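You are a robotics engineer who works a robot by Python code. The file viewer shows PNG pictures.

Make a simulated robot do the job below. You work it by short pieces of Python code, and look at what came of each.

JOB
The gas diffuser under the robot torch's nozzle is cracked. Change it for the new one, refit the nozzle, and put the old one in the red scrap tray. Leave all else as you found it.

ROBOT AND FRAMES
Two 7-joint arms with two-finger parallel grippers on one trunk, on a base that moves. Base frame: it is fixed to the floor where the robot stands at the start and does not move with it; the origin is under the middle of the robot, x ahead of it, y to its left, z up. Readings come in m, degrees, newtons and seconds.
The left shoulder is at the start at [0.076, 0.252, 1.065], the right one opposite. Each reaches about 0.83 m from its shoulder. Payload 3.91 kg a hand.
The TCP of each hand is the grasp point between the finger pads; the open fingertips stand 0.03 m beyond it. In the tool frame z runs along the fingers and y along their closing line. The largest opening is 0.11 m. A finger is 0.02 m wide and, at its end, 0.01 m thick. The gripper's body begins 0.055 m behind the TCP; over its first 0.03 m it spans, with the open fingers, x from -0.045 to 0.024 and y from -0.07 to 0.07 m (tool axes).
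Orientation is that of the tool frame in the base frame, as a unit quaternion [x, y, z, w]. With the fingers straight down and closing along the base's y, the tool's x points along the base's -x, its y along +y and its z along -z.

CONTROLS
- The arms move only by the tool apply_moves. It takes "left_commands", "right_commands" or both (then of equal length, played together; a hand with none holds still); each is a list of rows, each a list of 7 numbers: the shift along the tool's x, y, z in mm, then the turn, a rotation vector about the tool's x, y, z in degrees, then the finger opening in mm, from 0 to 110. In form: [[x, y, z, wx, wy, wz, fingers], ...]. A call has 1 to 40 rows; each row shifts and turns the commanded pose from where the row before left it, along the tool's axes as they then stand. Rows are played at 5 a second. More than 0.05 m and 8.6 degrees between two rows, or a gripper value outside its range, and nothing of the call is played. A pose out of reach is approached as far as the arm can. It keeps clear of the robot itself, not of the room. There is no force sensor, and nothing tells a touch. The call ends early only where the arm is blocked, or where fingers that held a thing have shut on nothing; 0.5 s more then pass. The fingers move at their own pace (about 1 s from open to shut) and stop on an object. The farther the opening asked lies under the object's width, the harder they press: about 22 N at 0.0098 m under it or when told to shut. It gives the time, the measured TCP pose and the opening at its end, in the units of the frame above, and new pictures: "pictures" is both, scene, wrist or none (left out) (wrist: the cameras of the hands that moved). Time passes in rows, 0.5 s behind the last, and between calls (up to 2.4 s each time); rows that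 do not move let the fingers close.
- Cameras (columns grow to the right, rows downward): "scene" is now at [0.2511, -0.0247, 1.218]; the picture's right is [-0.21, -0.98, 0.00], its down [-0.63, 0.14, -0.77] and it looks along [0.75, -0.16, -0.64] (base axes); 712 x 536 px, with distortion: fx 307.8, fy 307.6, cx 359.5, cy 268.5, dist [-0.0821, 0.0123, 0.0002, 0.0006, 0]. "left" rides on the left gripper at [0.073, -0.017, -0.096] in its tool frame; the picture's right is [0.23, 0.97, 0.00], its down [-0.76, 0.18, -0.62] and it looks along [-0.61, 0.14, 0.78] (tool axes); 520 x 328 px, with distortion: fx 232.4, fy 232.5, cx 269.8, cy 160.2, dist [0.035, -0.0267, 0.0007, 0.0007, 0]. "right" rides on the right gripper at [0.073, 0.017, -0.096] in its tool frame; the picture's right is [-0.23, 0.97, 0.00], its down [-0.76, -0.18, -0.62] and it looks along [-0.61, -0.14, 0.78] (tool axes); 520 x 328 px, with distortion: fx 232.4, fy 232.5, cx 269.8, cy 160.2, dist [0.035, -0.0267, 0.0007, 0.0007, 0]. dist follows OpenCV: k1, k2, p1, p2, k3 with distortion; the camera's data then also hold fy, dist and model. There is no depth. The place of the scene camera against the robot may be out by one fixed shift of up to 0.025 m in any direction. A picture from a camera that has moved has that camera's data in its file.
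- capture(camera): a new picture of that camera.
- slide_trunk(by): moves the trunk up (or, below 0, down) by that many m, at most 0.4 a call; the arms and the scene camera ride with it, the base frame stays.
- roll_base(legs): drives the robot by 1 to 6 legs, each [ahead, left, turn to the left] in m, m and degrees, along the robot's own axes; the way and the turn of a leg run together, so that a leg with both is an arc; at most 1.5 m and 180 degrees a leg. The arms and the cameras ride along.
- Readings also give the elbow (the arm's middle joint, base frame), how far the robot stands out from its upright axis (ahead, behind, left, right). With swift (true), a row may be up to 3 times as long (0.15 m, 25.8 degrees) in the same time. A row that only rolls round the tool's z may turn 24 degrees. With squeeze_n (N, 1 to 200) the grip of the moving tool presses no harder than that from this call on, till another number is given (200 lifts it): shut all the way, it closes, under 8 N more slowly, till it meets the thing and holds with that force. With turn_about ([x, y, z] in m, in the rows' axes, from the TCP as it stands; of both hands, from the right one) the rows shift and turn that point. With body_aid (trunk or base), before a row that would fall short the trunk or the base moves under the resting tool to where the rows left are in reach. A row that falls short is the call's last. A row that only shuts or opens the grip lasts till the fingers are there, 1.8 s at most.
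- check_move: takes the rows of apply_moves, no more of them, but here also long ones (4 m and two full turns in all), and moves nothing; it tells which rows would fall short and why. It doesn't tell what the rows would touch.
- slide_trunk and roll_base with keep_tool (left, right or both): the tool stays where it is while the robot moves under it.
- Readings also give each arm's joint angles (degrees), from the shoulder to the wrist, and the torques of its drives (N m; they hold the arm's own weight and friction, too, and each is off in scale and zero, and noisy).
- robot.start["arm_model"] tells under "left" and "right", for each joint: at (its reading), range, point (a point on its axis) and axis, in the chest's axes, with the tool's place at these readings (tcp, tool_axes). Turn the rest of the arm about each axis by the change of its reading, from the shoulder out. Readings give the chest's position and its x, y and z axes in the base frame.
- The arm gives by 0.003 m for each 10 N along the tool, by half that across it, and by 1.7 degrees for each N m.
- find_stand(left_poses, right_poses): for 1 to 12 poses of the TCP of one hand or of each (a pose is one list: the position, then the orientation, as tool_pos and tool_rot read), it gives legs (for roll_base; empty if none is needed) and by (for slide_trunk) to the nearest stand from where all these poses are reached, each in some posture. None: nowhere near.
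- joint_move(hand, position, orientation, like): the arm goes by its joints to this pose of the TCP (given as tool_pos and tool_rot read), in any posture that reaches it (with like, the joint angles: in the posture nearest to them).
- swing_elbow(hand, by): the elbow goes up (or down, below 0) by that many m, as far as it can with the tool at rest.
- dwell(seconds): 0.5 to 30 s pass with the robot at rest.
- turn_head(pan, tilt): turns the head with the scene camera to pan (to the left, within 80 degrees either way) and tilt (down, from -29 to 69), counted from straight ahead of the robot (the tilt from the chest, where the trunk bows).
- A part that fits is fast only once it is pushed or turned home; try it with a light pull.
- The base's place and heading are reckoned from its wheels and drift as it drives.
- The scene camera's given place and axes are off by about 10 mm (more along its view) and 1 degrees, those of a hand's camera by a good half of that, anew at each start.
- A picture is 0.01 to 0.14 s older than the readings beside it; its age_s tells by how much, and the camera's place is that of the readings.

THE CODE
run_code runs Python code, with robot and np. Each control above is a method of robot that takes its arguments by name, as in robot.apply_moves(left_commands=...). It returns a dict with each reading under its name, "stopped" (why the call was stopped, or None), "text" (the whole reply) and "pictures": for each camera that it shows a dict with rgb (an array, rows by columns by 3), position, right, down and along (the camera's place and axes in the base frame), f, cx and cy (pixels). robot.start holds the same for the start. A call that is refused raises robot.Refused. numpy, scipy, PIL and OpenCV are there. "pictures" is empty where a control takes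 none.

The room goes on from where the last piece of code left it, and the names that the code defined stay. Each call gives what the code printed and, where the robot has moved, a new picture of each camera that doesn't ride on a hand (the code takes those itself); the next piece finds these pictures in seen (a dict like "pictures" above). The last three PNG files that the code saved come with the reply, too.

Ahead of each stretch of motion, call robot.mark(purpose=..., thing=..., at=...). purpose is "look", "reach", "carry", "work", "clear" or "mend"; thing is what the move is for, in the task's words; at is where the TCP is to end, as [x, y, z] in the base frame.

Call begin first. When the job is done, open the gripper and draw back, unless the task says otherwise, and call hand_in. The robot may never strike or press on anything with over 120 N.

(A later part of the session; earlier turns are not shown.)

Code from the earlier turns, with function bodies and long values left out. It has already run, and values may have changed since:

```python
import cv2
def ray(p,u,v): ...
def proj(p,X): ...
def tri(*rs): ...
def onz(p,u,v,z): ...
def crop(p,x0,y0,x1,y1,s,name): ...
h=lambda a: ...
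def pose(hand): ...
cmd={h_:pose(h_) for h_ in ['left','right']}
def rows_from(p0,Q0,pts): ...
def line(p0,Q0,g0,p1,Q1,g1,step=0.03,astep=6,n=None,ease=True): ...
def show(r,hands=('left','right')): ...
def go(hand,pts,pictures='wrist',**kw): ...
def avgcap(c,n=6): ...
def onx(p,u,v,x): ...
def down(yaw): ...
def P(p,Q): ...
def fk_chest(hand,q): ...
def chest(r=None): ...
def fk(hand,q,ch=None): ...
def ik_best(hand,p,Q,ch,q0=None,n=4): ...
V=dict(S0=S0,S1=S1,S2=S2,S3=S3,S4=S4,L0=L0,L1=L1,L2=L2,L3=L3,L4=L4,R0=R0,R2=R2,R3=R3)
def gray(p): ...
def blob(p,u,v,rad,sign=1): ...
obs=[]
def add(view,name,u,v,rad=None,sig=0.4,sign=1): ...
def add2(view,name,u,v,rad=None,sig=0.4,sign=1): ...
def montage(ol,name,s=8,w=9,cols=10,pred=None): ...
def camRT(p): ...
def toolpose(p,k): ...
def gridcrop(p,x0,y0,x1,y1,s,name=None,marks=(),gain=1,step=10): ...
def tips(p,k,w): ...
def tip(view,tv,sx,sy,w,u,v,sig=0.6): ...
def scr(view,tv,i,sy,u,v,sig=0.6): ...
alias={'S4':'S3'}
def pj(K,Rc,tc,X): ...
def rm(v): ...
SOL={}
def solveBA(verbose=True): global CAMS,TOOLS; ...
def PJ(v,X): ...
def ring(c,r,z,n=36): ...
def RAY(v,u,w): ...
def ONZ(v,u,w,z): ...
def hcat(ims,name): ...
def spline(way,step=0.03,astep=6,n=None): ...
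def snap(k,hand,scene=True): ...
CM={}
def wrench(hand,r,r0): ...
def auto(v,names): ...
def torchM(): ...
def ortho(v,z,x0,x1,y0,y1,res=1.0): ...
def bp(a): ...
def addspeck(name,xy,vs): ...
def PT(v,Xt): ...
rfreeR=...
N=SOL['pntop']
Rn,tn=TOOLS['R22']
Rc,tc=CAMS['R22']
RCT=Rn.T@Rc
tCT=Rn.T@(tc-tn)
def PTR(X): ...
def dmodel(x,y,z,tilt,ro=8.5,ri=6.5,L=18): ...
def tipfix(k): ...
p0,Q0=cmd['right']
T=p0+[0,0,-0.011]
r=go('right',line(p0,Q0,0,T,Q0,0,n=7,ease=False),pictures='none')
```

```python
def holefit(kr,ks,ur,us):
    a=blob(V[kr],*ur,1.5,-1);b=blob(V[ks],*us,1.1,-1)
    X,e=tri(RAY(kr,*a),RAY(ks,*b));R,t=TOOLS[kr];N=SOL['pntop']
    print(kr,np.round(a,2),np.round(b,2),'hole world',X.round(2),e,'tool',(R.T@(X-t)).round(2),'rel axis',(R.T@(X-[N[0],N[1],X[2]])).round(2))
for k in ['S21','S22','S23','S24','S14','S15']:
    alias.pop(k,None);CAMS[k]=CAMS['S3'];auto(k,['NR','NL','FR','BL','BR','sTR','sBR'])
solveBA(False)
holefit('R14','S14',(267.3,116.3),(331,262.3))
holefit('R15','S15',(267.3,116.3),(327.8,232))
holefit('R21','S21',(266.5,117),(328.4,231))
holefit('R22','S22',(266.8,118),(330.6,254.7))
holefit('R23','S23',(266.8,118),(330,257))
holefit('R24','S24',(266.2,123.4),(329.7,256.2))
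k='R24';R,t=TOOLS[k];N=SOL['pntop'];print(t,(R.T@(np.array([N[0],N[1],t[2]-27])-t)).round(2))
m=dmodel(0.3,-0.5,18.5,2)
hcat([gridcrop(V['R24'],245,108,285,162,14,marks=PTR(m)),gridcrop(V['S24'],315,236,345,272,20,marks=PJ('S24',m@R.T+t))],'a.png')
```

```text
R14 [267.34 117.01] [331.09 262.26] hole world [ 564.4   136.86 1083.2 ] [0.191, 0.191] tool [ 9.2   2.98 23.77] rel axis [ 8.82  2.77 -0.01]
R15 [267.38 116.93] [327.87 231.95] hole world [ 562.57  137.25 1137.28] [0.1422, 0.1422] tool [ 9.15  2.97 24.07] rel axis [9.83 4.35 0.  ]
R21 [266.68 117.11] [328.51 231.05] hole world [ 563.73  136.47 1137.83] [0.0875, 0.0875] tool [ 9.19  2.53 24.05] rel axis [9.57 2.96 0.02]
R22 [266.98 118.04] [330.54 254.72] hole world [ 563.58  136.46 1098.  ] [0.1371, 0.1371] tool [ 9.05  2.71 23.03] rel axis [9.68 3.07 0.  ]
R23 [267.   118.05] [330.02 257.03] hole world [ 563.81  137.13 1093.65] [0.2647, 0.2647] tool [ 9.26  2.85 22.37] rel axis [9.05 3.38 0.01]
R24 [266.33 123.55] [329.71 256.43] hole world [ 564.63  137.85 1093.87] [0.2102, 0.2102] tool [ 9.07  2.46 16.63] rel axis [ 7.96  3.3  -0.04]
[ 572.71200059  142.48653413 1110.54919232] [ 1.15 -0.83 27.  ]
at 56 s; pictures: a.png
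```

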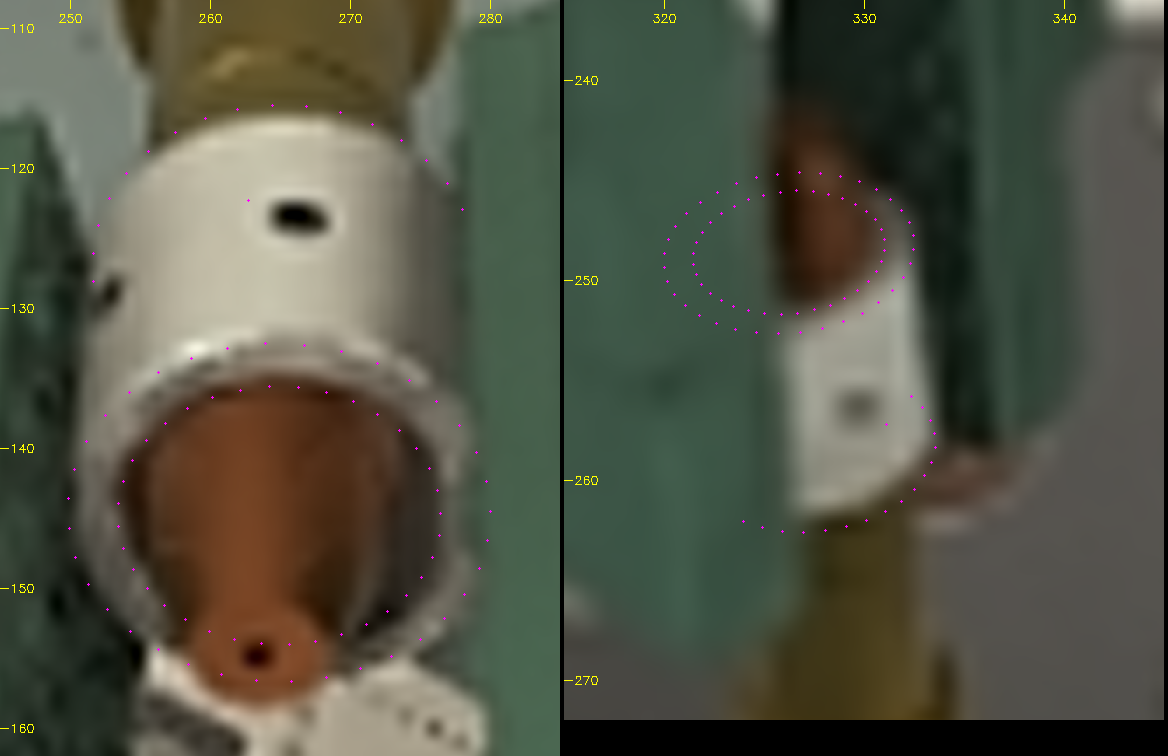

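```python
p0,Q0=cmd['right'];T=np.array([p0[0]+0.0001,p0[1]-0.0003,1.112])
robot.mark(purpose='mend',thing='new gas diffuser',at=list(T))
r=go('right',line(p0,Q0,0,T,Q0,0,n=3,ease=False),pictures='none');print(wrench('right',r,rfreeR))
snap(25,'right');tipfix('R25')
hcat([gridcrop(V['S25'],315,236,345,280,16,gain=1.2)]+[gridcrop(V[k],245,95,285,175,11,gain=1.1,marks=PJ(k,SOL['pntop'])) for k in ['R25','R24']],'a.png')
```

```text
t 56.6 stopped None
right [0.5726, 0.1415, 1.1122] [-0.383, 0.924, 0.0, -0.001] 0.0167 
  q [122.2, 9.0, -99.0, 82.6, 107.1, -86.1, 26.6] 
  tau [18.59, 0.59, 10.94, -2.0, -0.05, -0.16, -0.03] elbow [0.449, -0.1424, 1.315]
  err mm [-0.6  0.3  0.2] deg [-0.04  0.11  0.03]
[-1.1 -0.6  1.3]
chest [0.1088, 0.135, 1.2296] scene [0.2636 0.1244 1.3793]
R25 [ 572.4  140.9 1112.3] [-0.8 -0.3  0.3] axis in tool [-0.38  0.11 30.  ]
at 57 s; pictures: scene, a.png
```

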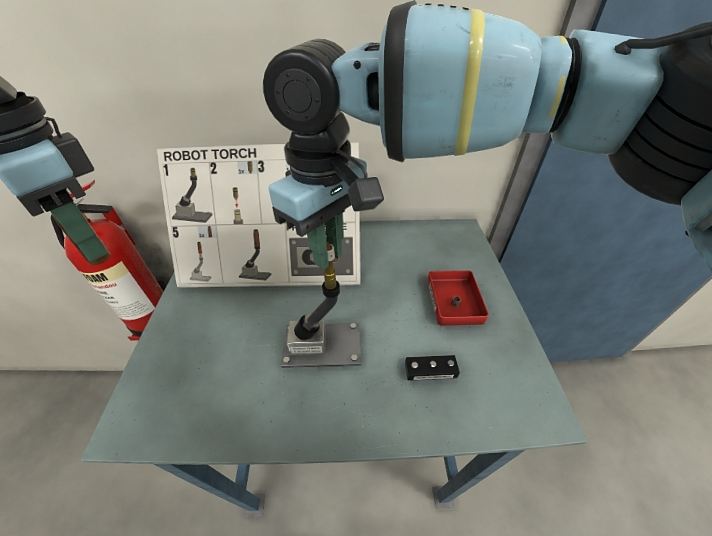

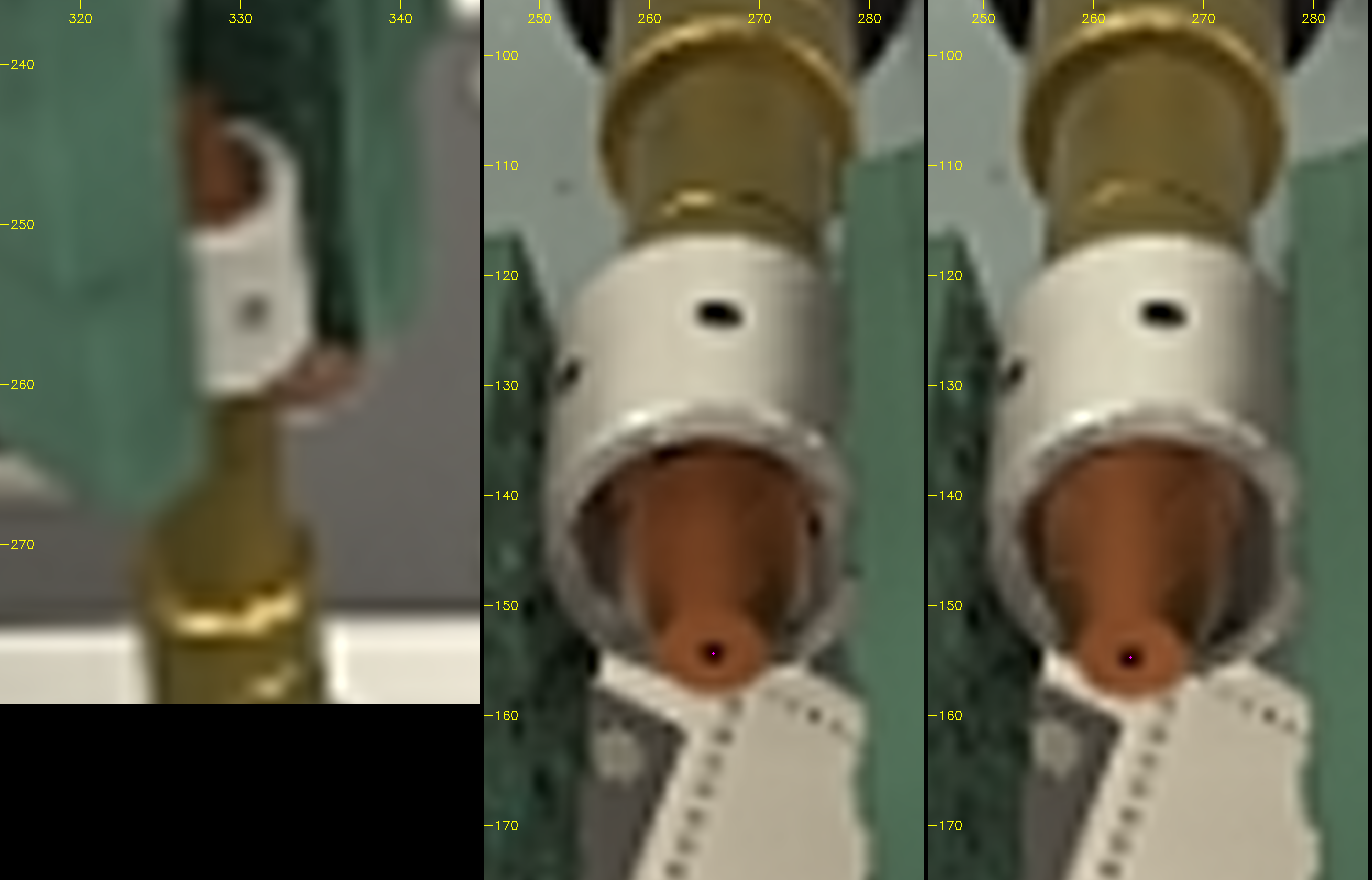

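```python
p0,Q0=cmd['right'];T=np.array([0.5735,0.1419,1.1075])
robot.mark(purpose='work',thing='new gas diffuser',at=list(T))
r=go('right',[(np.array([T[0],T[1],z]),Q0,0) for z in (1.112,1.1117,1.1111,1.1104,1.1096,1.1086,1.1075)],pictures='none');print(wrench('right',r,rfreeR))
snap(26,'right');tipfix('R26')
hcat([gridcrop(V['S26'],315,236,345,280,16,gain=1.2)]+[gridcrop(V[k],245,95,285,175,11,gain=1.1,marks=PJ(k,SOL['pntop'])) for k in ['R26','R25']],'a.png')
```

```text
t 58.2 stopped None
right [0.5735, 0.142, 1.1097] [-0.383, 0.924, -0.001, -0.001] 0.0167 
  q [121.9, 8.5, -99.1, 82.1, 106.8, -86.1, 26.5] 
  tau [15.27, -0.81, 8.94, -1.72, -0.15, 0.63, 0.0] elbow [0.4517, -0.1402, 1.3154]
  err mm [0.  0.1 2.2] deg [-0.15  0.06  0.03]
[ 0.8  3.  -7. ]
chest [0.1084, 0.1346, 1.2298] scene [0.263  0.124  1.3796]
R26 [ 573.2  142.3 1109.7] [-0.3  0.4  2.2] axis in tool [ 1.22 -0.27 30.  ]
at 58 s; pictures: scene, a.png
```

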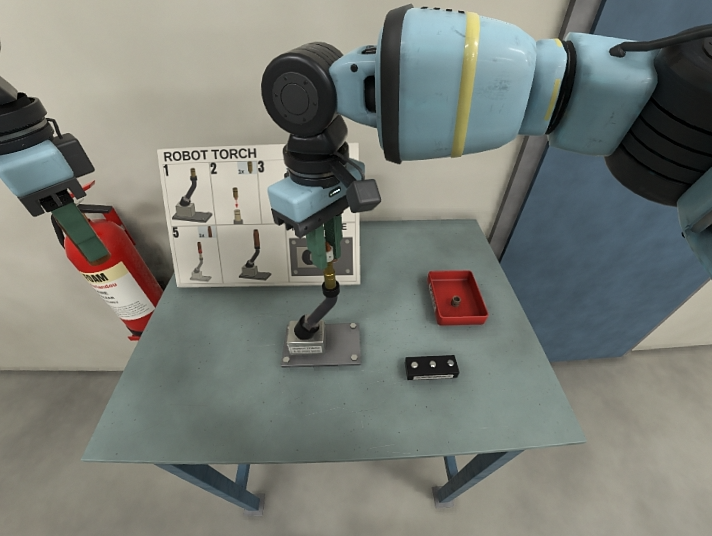

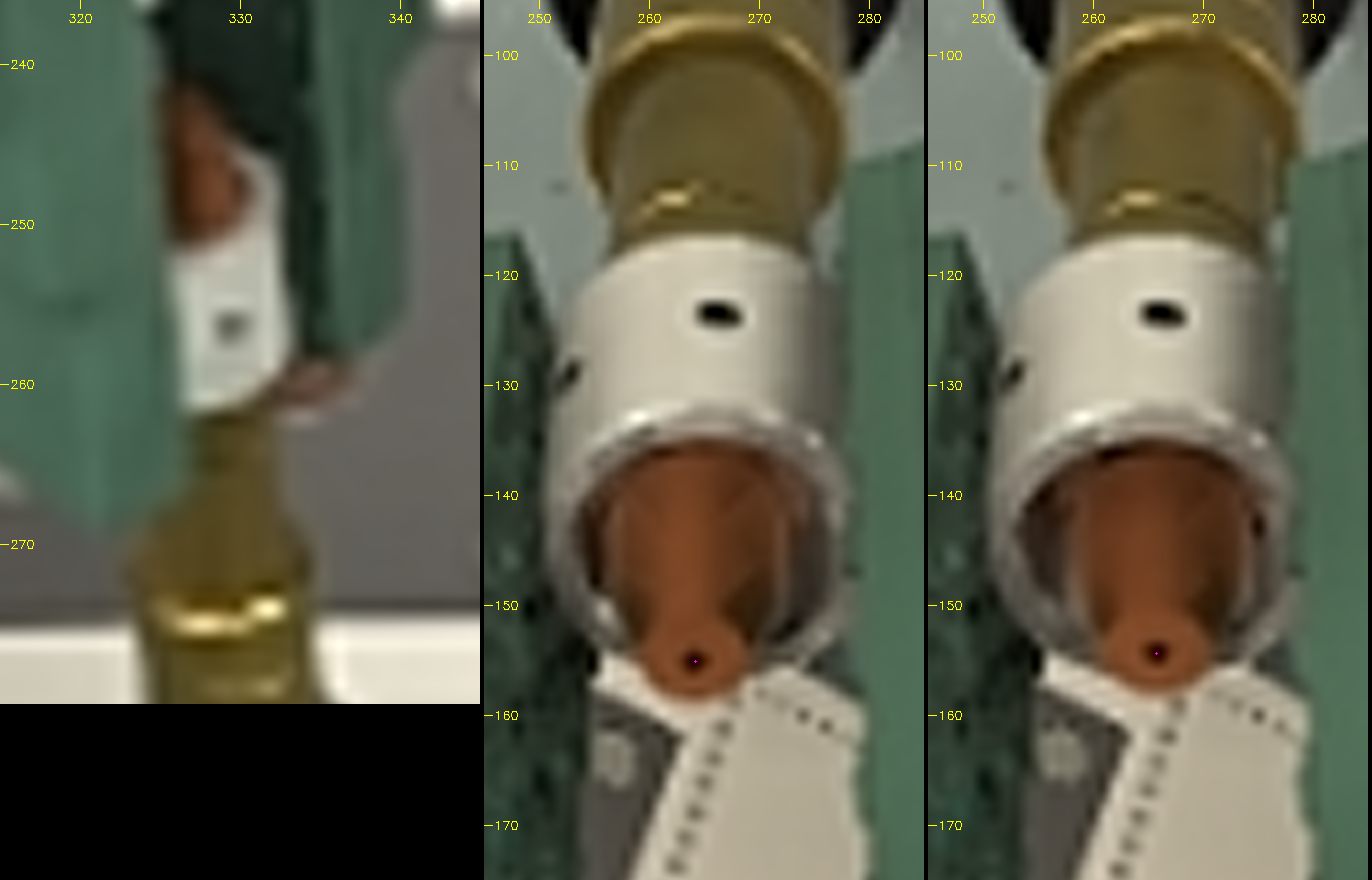

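```python
p0,Q0=cmd['right'];T=np.array([0.5728,0.1411,1.1075])
robot.mark(purpose='work',thing='new gas diffuser',at=list(T))
pts=[(np.array([p0[0]+(T[0]-p0[0])*s,p0[1]+(T[1]-p0[1])*s,z]),Q0,0) for s,z in ((0.2,1.1085),(0.4,1.1086),(0.6,1.1086),(0.8,1.1086),(1,1.1084),(1,1.1075))]
r=go('right',pts,pictures='none');print(wrench('right',r,rfreeR))
snap(27,'right');tipfix('R27')
hcat([gridcrop(V['S27'],315,236,345,280,16,gain=1.2)]+[gridcrop(V[k],245,95,285,175,11,gain=1.1,marks=PJ(k,SOL['pntop'])) for k in ['R27','R26']],'a.png')
```

```text
t 59.9 stopped None
right [0.5722, 0.1414, 1.109] [-0.383, 0.924, 0.0, 0.0] 0.0167 
  q [121.8, 9.0, -99.1, 83.1, 106.5, -85.7, 27.1] 
  tau [17.59, -0.18, 10.4, -1.13, 0.44, -0.23, 0.04] elbow [0.4505, -0.1424, 1.3109]
  err mm [-0.6  0.3  1.5] deg [0.   0.   0.03]
[-3.6 -0.2 -0.7]
chest [0.11, 0.135, 1.2295] scene [0.2638 0.1245 1.3794]
R27 [ 571.8  141.3 1108. ] [-1.   0.2  0.5] axis in tool [-0.4  -0.64 30.  ]
at 60 s; pictures: scene, a.png
```

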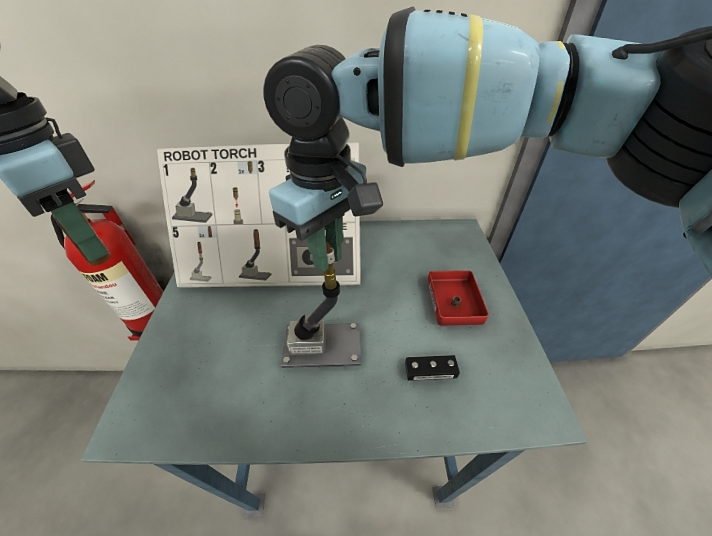

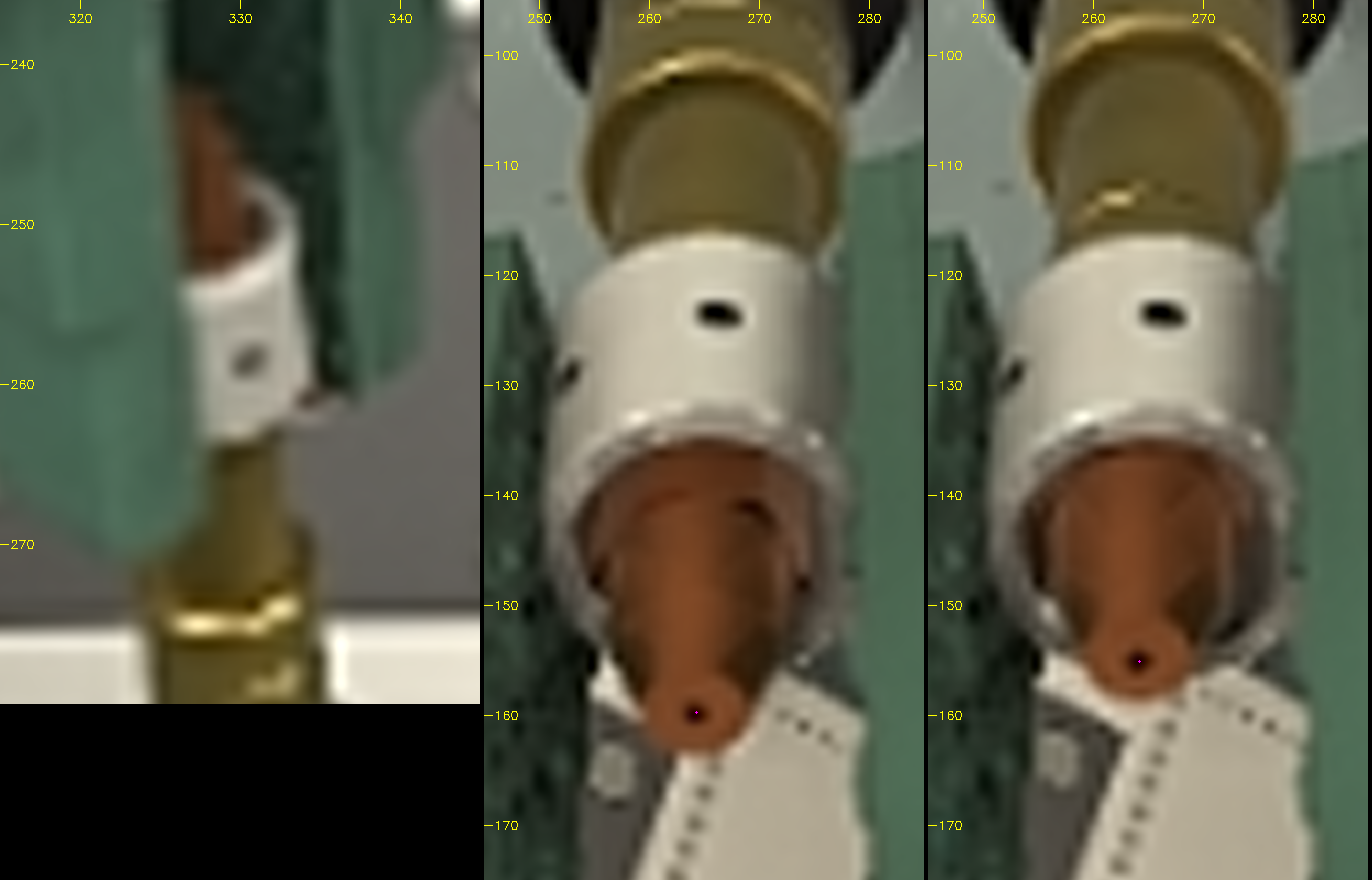

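```python
p0,Q0=cmd['right'];T=np.array([0.5733,0.1411,1.100])
robot.mark(purpose='work',thing='new gas diffuser',at=[T[0],T[1],1.089])
r=go('right',[(np.array([T[0],T[1],z]),Q0,0) for z in (1.1062,1.1045,1.1025,1.100)],pictures='none');w=wrench('right',r,rfreeR);print(w)
if w[2]>-5:
    r=go('right',line(T,Q0,0,[T[0],T[1],1.089],Q0,0,n=4,ease=False),pictures='none');w=wrench('right',r,rfreeR);print(w)
snap(28,'right');tipfix('R28')
hcat([gridcrop(V['S28'],315,240,345,290,16,gain=1.2)]+[gridcrop(V[k],245,95,285,195,9,gain=1.1,marks=PJ(k,SOL['pntop'])) for k in ['R28','R13']],'a.png')
```

```text
t 61.0 stopped None
right [0.5725, 0.1424, 1.0989] [-0.383, 0.924, 0.0, -0.002] 0.0167 
  q [121.3, 8.8, -100.4, 83.0, 106.6, -84.4, 26.8] 
  tau [19.17, 0.72, 11.18, -1.72, 0.01, -0.18, 0.01] elbow [0.4493, -0.1414, 1.3089]
  err mm [-0.8  1.3 -1.1] deg [-0.09  0.21  0.03]
[-1.5 -0.6  2.2]
t 62.1 stopped None
right [0.5733, 0.1416, 1.0903] [-0.383, 0.924, 0.001, -0.002] 0.0167 
  q [120.3, 8.8, -100.8, 83.1, 105.8, -83.7, 26.8] 
  tau [17.77, 0.47, 10.18, -2.03, -0.37, 0.08, -0.04] elbow [0.4531, -0.1403, 1.3077]
  err mm [0.  0.5 1.3] deg [0.02 0.26 0.03]
[ 0.7  0.1 -1.4]
chest [0.1077, 0.1345, 1.2308] scene [0.2622 0.1244 1.3805]
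R28 [ 572.9  141.1 1089.4] [-0.4  0.   0.4] axis in tool [ 0.16  0.2  30.  ]
at 62 s; pictures: scene, a.png
```

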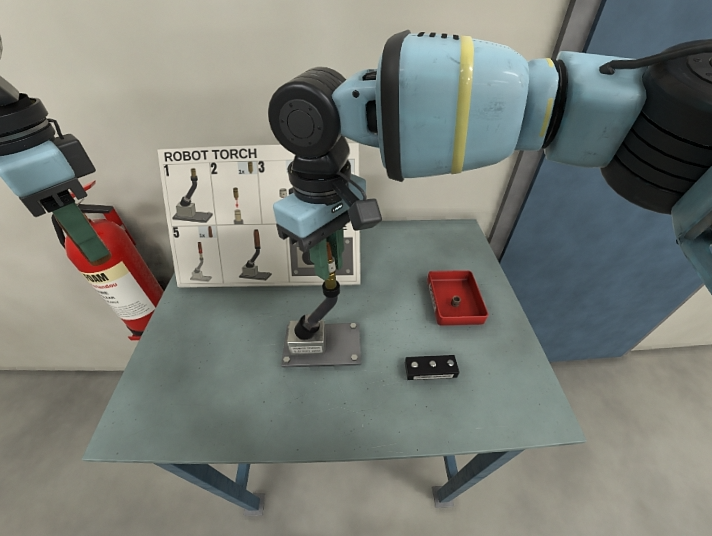

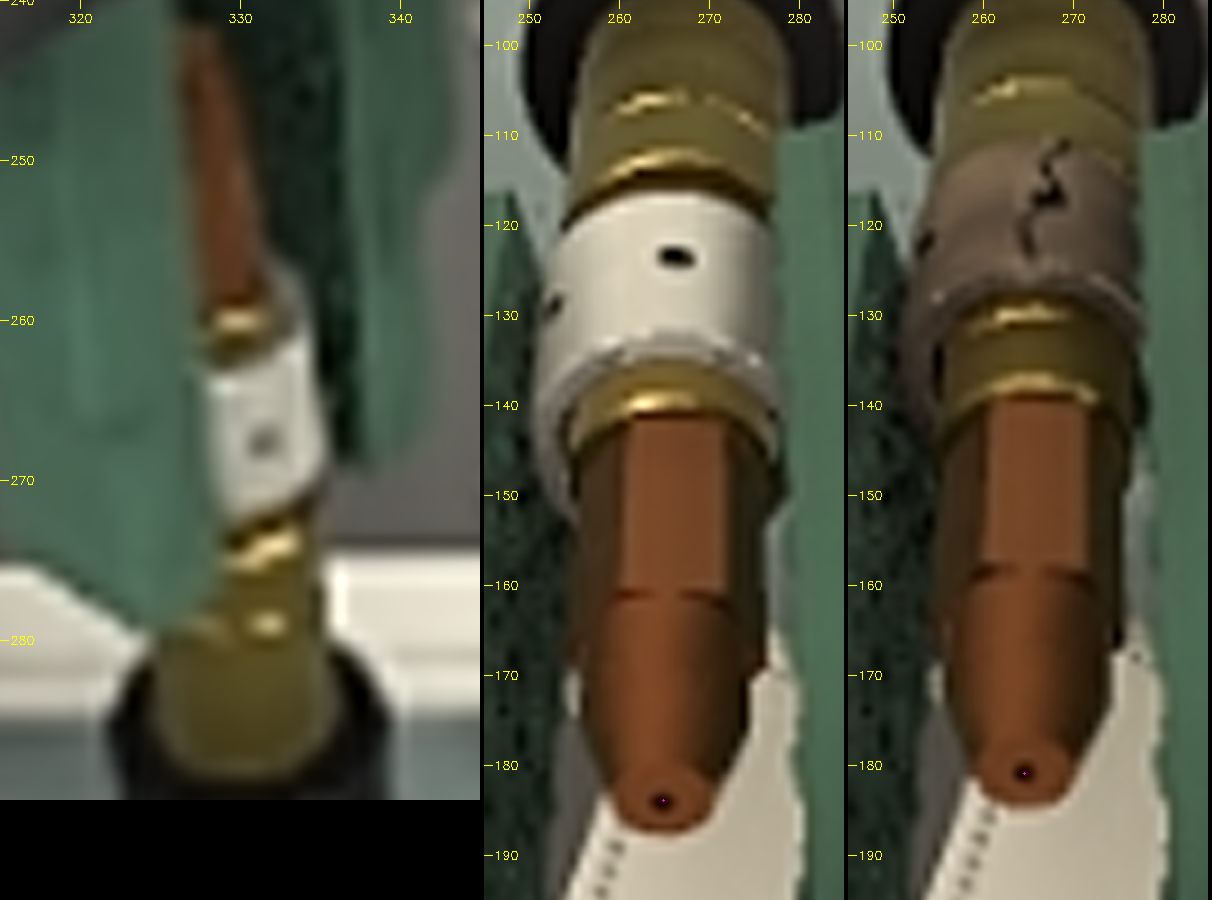

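```python
p0,Q0=cmd['right'];T=np.array([0.5732,0.1412,1.0805])
robot.mark(purpose='work',thing='new gas diffuser',at=list(T))
r=go('right',line(p0,Q0,0,T,Q0,0,n=6,ease=False),pictures='none');w=wrench('right',r,rfreeR);print(w)
snap(29,'right');tipfix('R29')
hcat([gridcrop(V['S29'],315,240,345,290,16,gain=1.2),gridcrop(V['S13'],315,240,345,290,16,gain=1.2)]+[gridcrop(V[k],245,95,285,200,8,gain=1.1,marks=PJ(k,SOL['pntop'])) for k in ['R29','R13']],'a.png')
```

```text
t 63.4 stopped None
right [0.5732, 0.1415, 1.0903] [-0.383, 0.924, 0.001, 0.0] 0.0167 
  q [120.1, 8.9, -100.6, 83.1, 105.6, -83.6, 26.8] 
  tau [9.32, -0.69, 3.16, -0.49, -0.15, 0.44, -0.03] elbow [0.4532, -0.1387, 1.3063]
  err mm [0.  0.3 9.8] deg [0.11 0.04 0.03]
[  0.7   1.8 -22.6]
chest [0.1075, 0.1345, 1.2311] scene [0.2611 0.1241 1.3808]
R29 [ 572.7  141.1 1089.5] [-0.5 -0.1  9. ] axis in tool [ 0.15  0.11 30.  ]
at 63 s; pictures: scene, a.png
```

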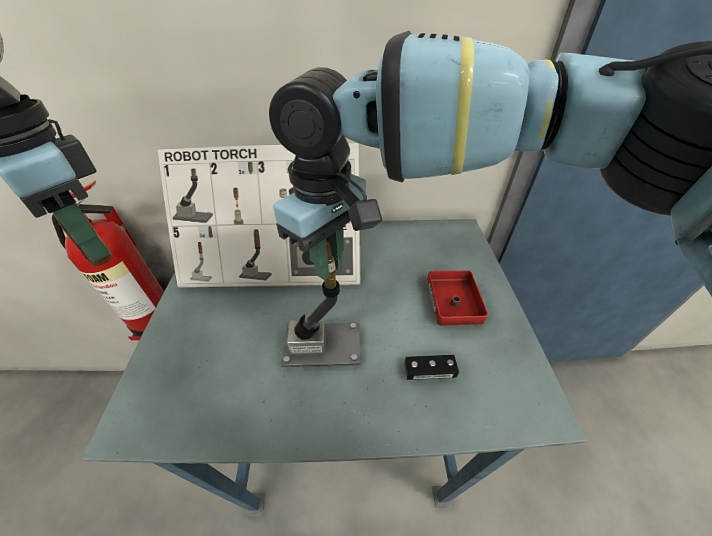

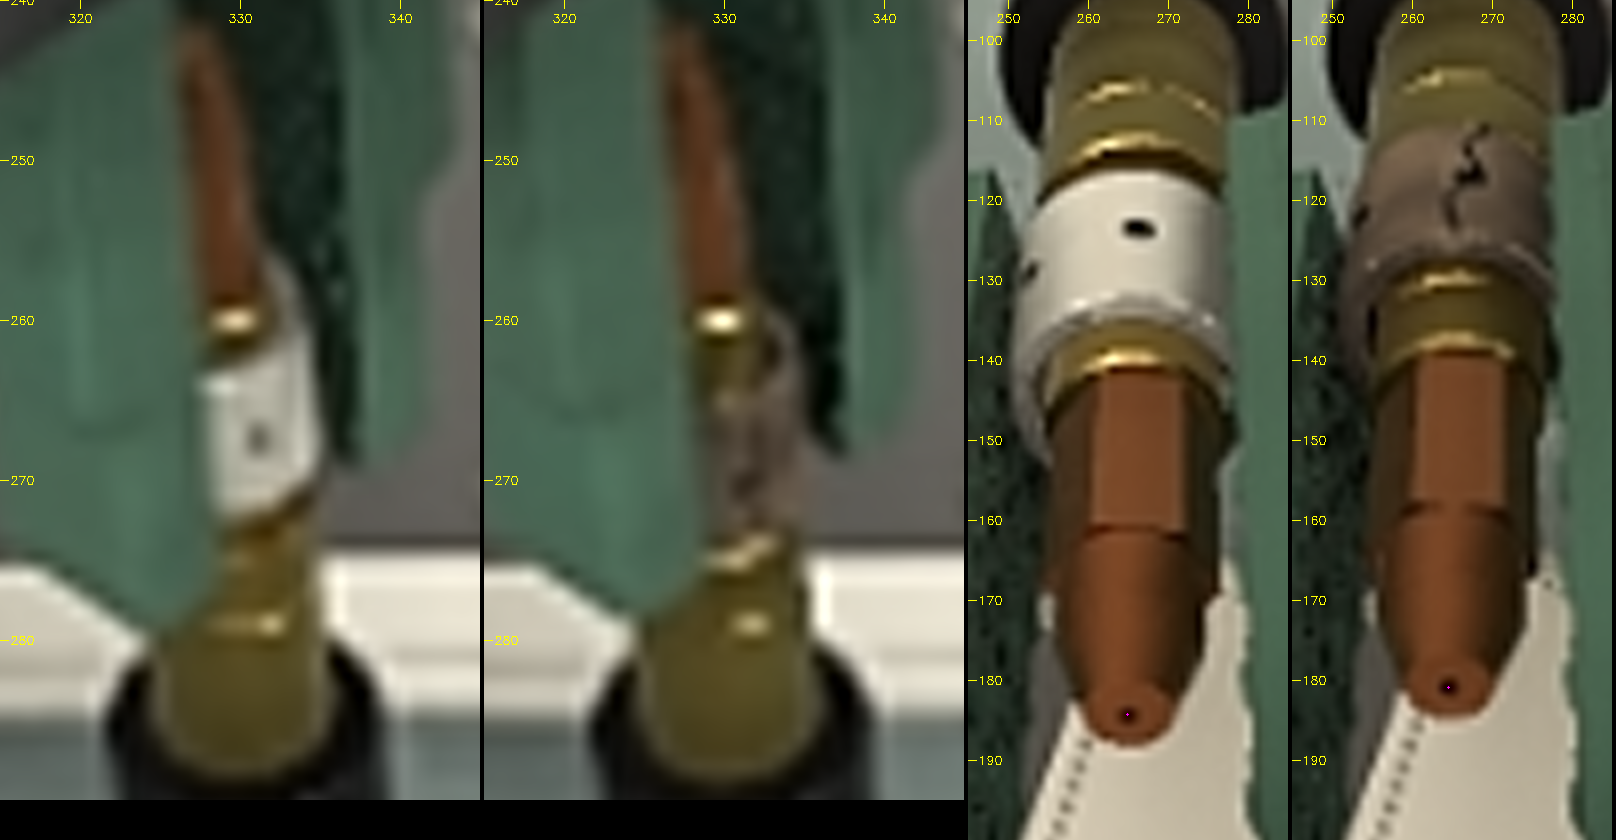

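```python
p0,Q0=cmd['right'];X=lambda z:np.array([0.5732,0.1411,z])
robot.mark(purpose='mend',thing='new gas diffuser',at=list(X(1.096)))
r=go('right',[(X(1.085),Q0,0),(X(1.0893),Q0,0),(X(1.0893),Q0,25),(X(1.093),Q0,25),(X(1.096),Q0,25)],pictures='none');w=wrench('right',r,rfreeR);print(w)
snap(30,'right');tipfix('R30')
hcat([gridcrop(V['S30'],315,240,345,290,16,gain=1.2),gridcrop(V['S12'],315,240,345,290,16,gain=1.2)]+[gridcrop(V[k],245,95,285,200,8,gain=1.1,marks=PJ(k,SOL['pntop'])) for k in ['R30','R12']],'a.png')
```

```text
t 65.0 stopped None
right [0.5722, 0.1414, 1.096] [-0.383, 0.924, 0.0, 0.0] 0.0247 
  q [120.6, 8.9, -100.0, 83.2, 105.8, -84.4, 27.2] 
  tau [19.17, 0.33, 11.55, -1.98, 0.07, -0.22, -0.06] elbow [0.45, -0.1412, 1.3052]
  err mm [-1.   0.3  0. ] deg [0.   0.   0.03]
[-1.8 -0.6  3. ]
chest [0.1085, 0.1335, 1.2311] scene [0.2627 0.1245 1.3804]
R30 [ 571.7  142.  1095.7] [-1.5  0.9 -0.3] axis in tool [ 0.06 -1.21 30.  ]
at 65 s; pictures: scene, a.png
```

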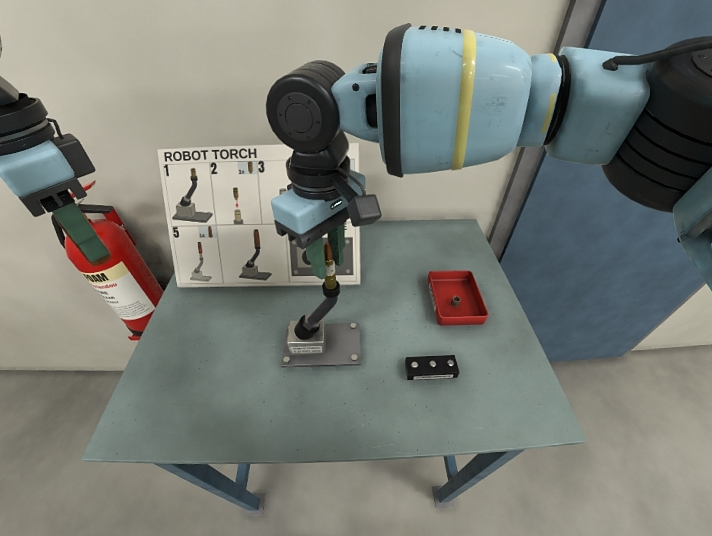

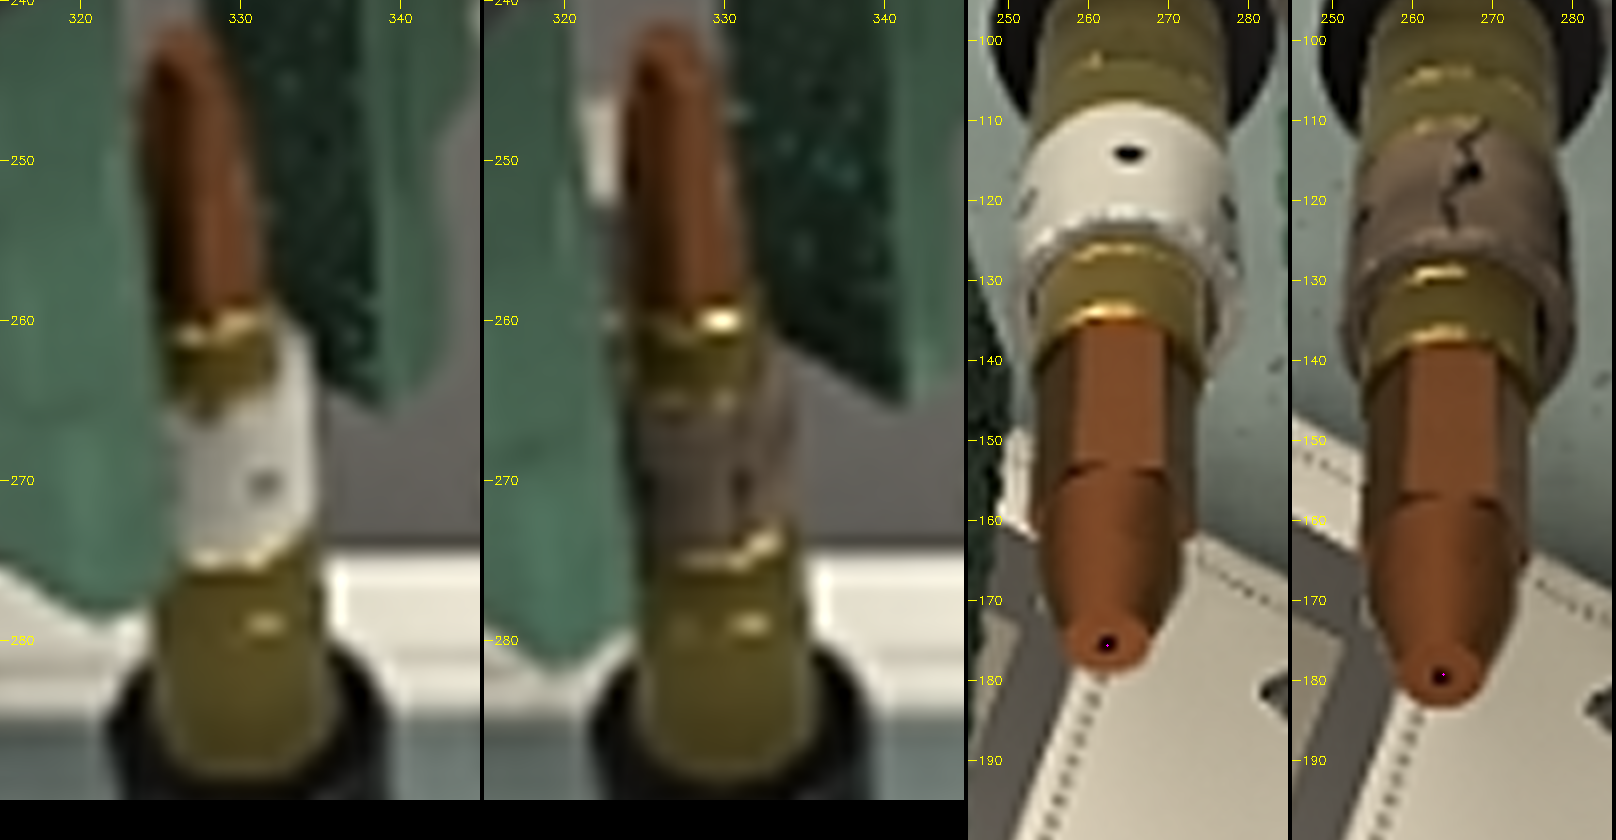

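```python
p0,Q0=cmd['right'];X=lambda z:np.array([0.5735,0.1409,z])
robot.mark(purpose='work',thing='new gas diffuser',at=list(X(1.0885)))
r=go('right',[(X(1.095),Q0,25),(X(1.095),Q0,0)],pictures='none',squeeze_n=16);print(wrench('right',r,rfreeR))
snap(31,'right',False);tipfix('R31')
r=go('right',[(X(z),Q0,0) for z in (1.093,1.0915,1.090,1.0885)],pictures='none');print(wrench('right',r,rfreeR))
snap(32,'right',False);tipfix('R32')
robot.mark(purpose='work',thing='new gas diffuser',at=list(X(1.0968)))
r=go('right',[(X(z),Q0,0) for z in (1.092,1.095,1.096,1.0968)],pictures='none');print(wrench('right',r,rfreeR))
snap(33,'right',False);tipfix('R33')
hcat([gridcrop(V[k],245,95,285,190,9,gain=1.1,marks=PJ(k,SOL['pntop'])) for k in ['R31','R32','R33','R13']],'a.png')
```

```text
t 66.1 stopped None
right [0.5729, 0.1414, 1.0944] [-0.383, 0.924, 0.0, 0.0] 0.0166 
  q [120.5, 8.9, -100.0, 83.1, 105.7, -84.4, 27.0] 
  tau [17.85, 0.47, 9.97, -1.75, -0.06, -0.09, 0.0] elbow [0.4506, -0.141, 1.3075]
  err mm [-0.6  0.5 -0.6] deg [0.   0.   0.03]
[-0.9 -0.4 -1.3]
chest [0.1084, 0.1335, 1.2312] scene 
R31 [ 572.9  141.5 1095. ] [-0.6  0.6 -0. ] axis in tool [ 0.52 -0.07 30.  ]
t 67.3 stopped None
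right [0.5732, 0.1417, 1.0929] [-0.383, 0.924, 0.001, 0.002] 0.0169 
  q [120.3, 9.1, -100.0, 83.4, 105.4, -84.1, 27.1] 
  tau [12.96, 0.03, 5.96, -0.79, -0.06, -0.11, 0.01] elbow [0.4516, -0.1429, 1.3062]
  err mm [-0.3  0.8  4.4] deg [ 0.19 -0.17  0.03]
[ -0.8  -0.6 -13.1]
chest [0.1083, 0.1354, 1.231] scene 
R32 [ 572.8  141.4 1093.4] [-0.7  0.5  4.9] axis in tool [ 0.54 -0.07 30.  ]
t 68.2 stopped None
right [0.5728, 0.1414, 1.0967] [-0.383, 0.924, 0.001, 0.001] 0.0167 
  q [120.4, 9.0, -99.7, 83.2, 105.6, -84.6, 27.1] 
  tau [19.15, 0.51, 10.85, -2.19, -0.13, -0.33, 0.01] elbow [0.4518, -0.1413, 1.3063]
  err mm [-0.7  0.5 -0.1] deg [ 0.15 -0.06  0.03]
[-1.  -1.5  2. ]
chest [0.1085, 0.1341, 1.2304] scene 
R33 [ 572.5  141.2 1096.4] [-1.   0.3 -0.4] axis in tool [ 0.17 -0.17 30.  ]
at 68 s; pictures: scene, a.png
```

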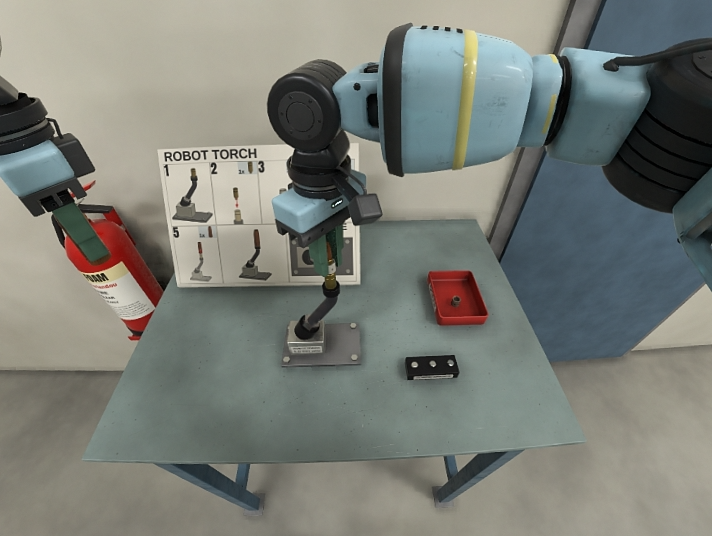

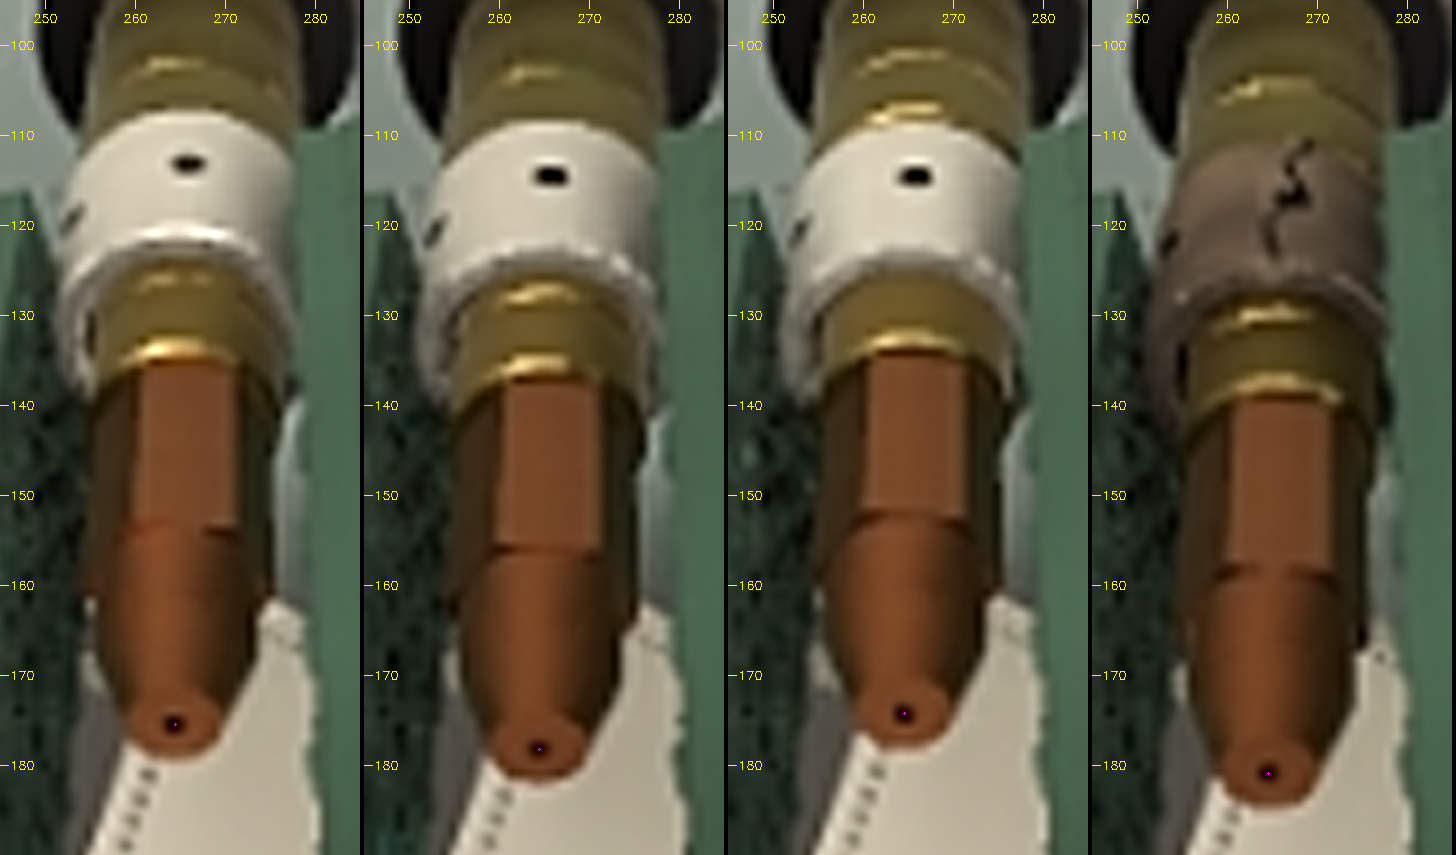

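```python
def cylhit(k,u,v,r_):
    o,d=RAY(k,u,v)
    # anchor on the tip's bore as seen in this picture
    ob=[q for q in obs if q[0]==k and q[1]=='ntop'][0];N=SOL['pntop'];o2,d2=RAY(k,ob[2],ob[3]);Nk=o2+d2*((N-o2)@d2)
    a=d[:2]@d[:2];b=2*(o[:2]-Nk[:2])@d[:2];c=((o[:2]-Nk[:2])**2).sum()-r_**2
    s=(-b-np.sqrt(b*b-4*a*c))/2/a;return round(float((o+d*s)[2]-Nk[2]),2)
for k,uv in [('R12',(267.6,116.3)),('R13',(267.5,116.6)),('R30',(265,114.2)),('R31',(265.8,113.2)),('R32',(265.7,114.5)),('R33',(265.7,114.5))]:
    u,v=blob(V[k],*uv,1.5,-1);print(k,round(u,2),round(v,2),cylhit(k,u,v,8.5))
# side holes: their mean is insensitive to tilt and play
hcat([gridcrop(V[k],248,100,283,145,12,gain=g_) for k,g_ in [('R12',1.6),('R30',1),('R13',1.6),('R32',1)]],'a.png')
for k,uv in [('S9',(331,270.5)),('S9',(325,270.5)),('S11',(325,270.5)),('S12',(331,270.3)),('S30',(331.3,270.3))]:
    print(k,np.round(blob(V[k],*uv,1.0,-1),2),np.round(blob(V[k],347.7,270.7,2),2))
```

```text
R12 266.98 116.68 -45.1
R13 267.41 116.94 -45.73
R30 265.08 114.21 -45.6
R31 265.92 113.21 -46.31
R32 265.84 114.55 -46.33
R33 265.87 114.58 -44.01
S9 [331.15 270.59] [347.69 270.67]
S9 [325.17 270.55] [347.69 270.67]
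S11 [324.9  270.35] [347.64 270.65]
S12 [331.05 270.37] [347.58 270.66]
S30 [331.43 270.3 ] [347.57 270.68]
at 68 s; pictures: a.png
```

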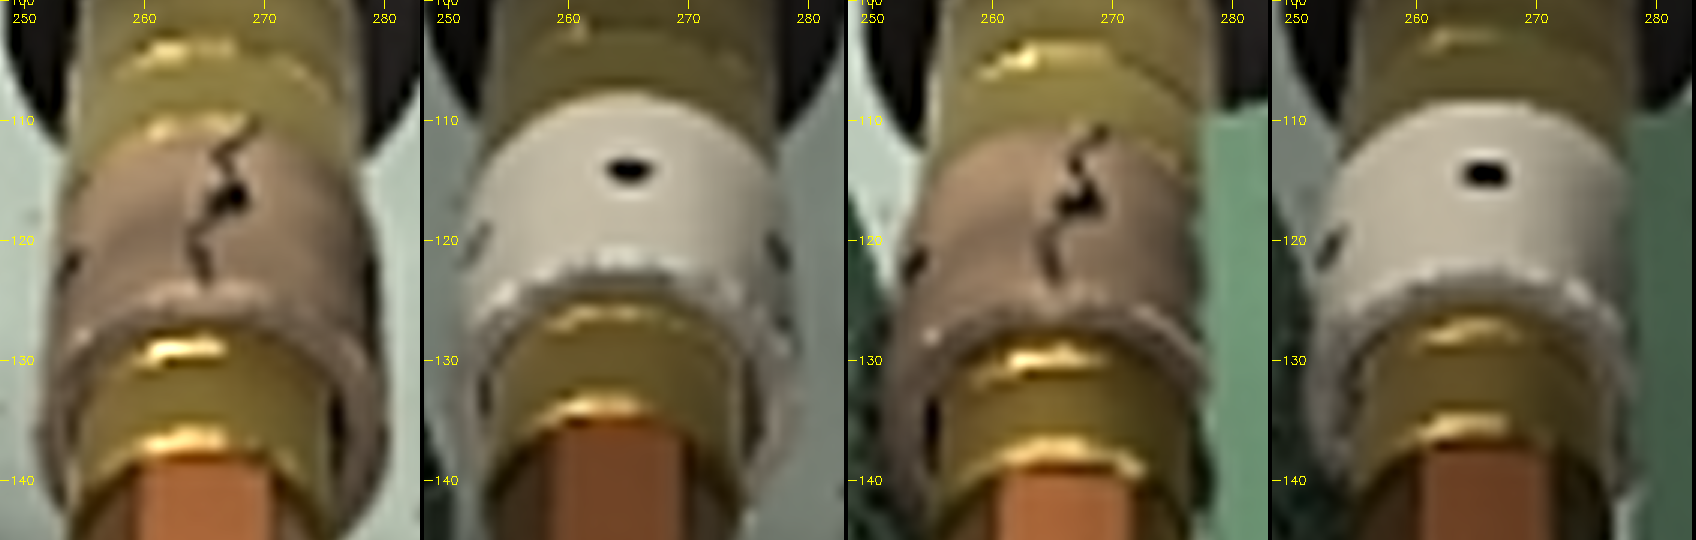

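```python
p0,Q0=cmd['right']
robot.mark(purpose='work',thing='new gas diffuser',at=list(X(1.0925)))
r=go('right',[(X(z),Q0,0) for z in (1.095,1.0935,1.0925)],pictures='none');print(wrench('right',r,rfreeR))
RP=np.array([0.50,-0.17,1.16])
robot.mark(purpose='clear',thing='new gas diffuser',at=list(RP))
pts=[(X(1.0925),Q0,36)]+spline([(X(1.0925),Q0,36),(X(1.15),Q0,46),([0.565,0.10,1.18],Q0,55),(RP,Q0,70)],step=0.032)
r=go('right',pts,pictures='none',squeeze_n=200)
snap(34,'left')
hcat([gridcrop(V['S34'],310,230,350,305,12,gain=1.2),gridcrop(V['S9'],310,230,350,305,12,gain=1.2),gridcrop(V['L34'],240,80,325,230,5,gain=1.2),gridcrop(V['L8'],240,80,325,230,5,gain=1.2)],'a.png')
```

```text
t 69.0 stopped None
right [0.5745, 0.1424, 1.0941] [-0.383, 0.924, 0.0, 0.001] 0.0167 
  q [120.2, 9.0, -99.9, 83.2, 105.3, -84.4, 27.1] 
  tau [17.3, 0.39, 10.15, -1.6, -0.16, 0.15, -0.01] elbow [0.4523, -0.1396, 1.3059]
  err mm [1.  1.5 1.6] deg [ 0.04 -0.11  0.03]
[-0.2  0.7 -2.1]
t 73.3 stopped None
right [0.4991, -0.1698, 1.1603] [-0.384, 0.923, -0.001, -0.001] 0.0698 
  q [131.7, 61.3, -99.4, 114.9, 107.0, -97.2, 8.3] 
  tau [13.22, -3.84, 10.87, -1.84, -0.01, -0.24, 0.02] elbow [0.2945, -0.3978, 1.2993]
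  err mm [-0.9  0.2  0.3] deg [-0.15  0.06  0.18]
chest [0.1088, 0.134, 1.23] scene [0.2631 0.1244 1.3799]
at 73 s; pictures: scene, a.png
```

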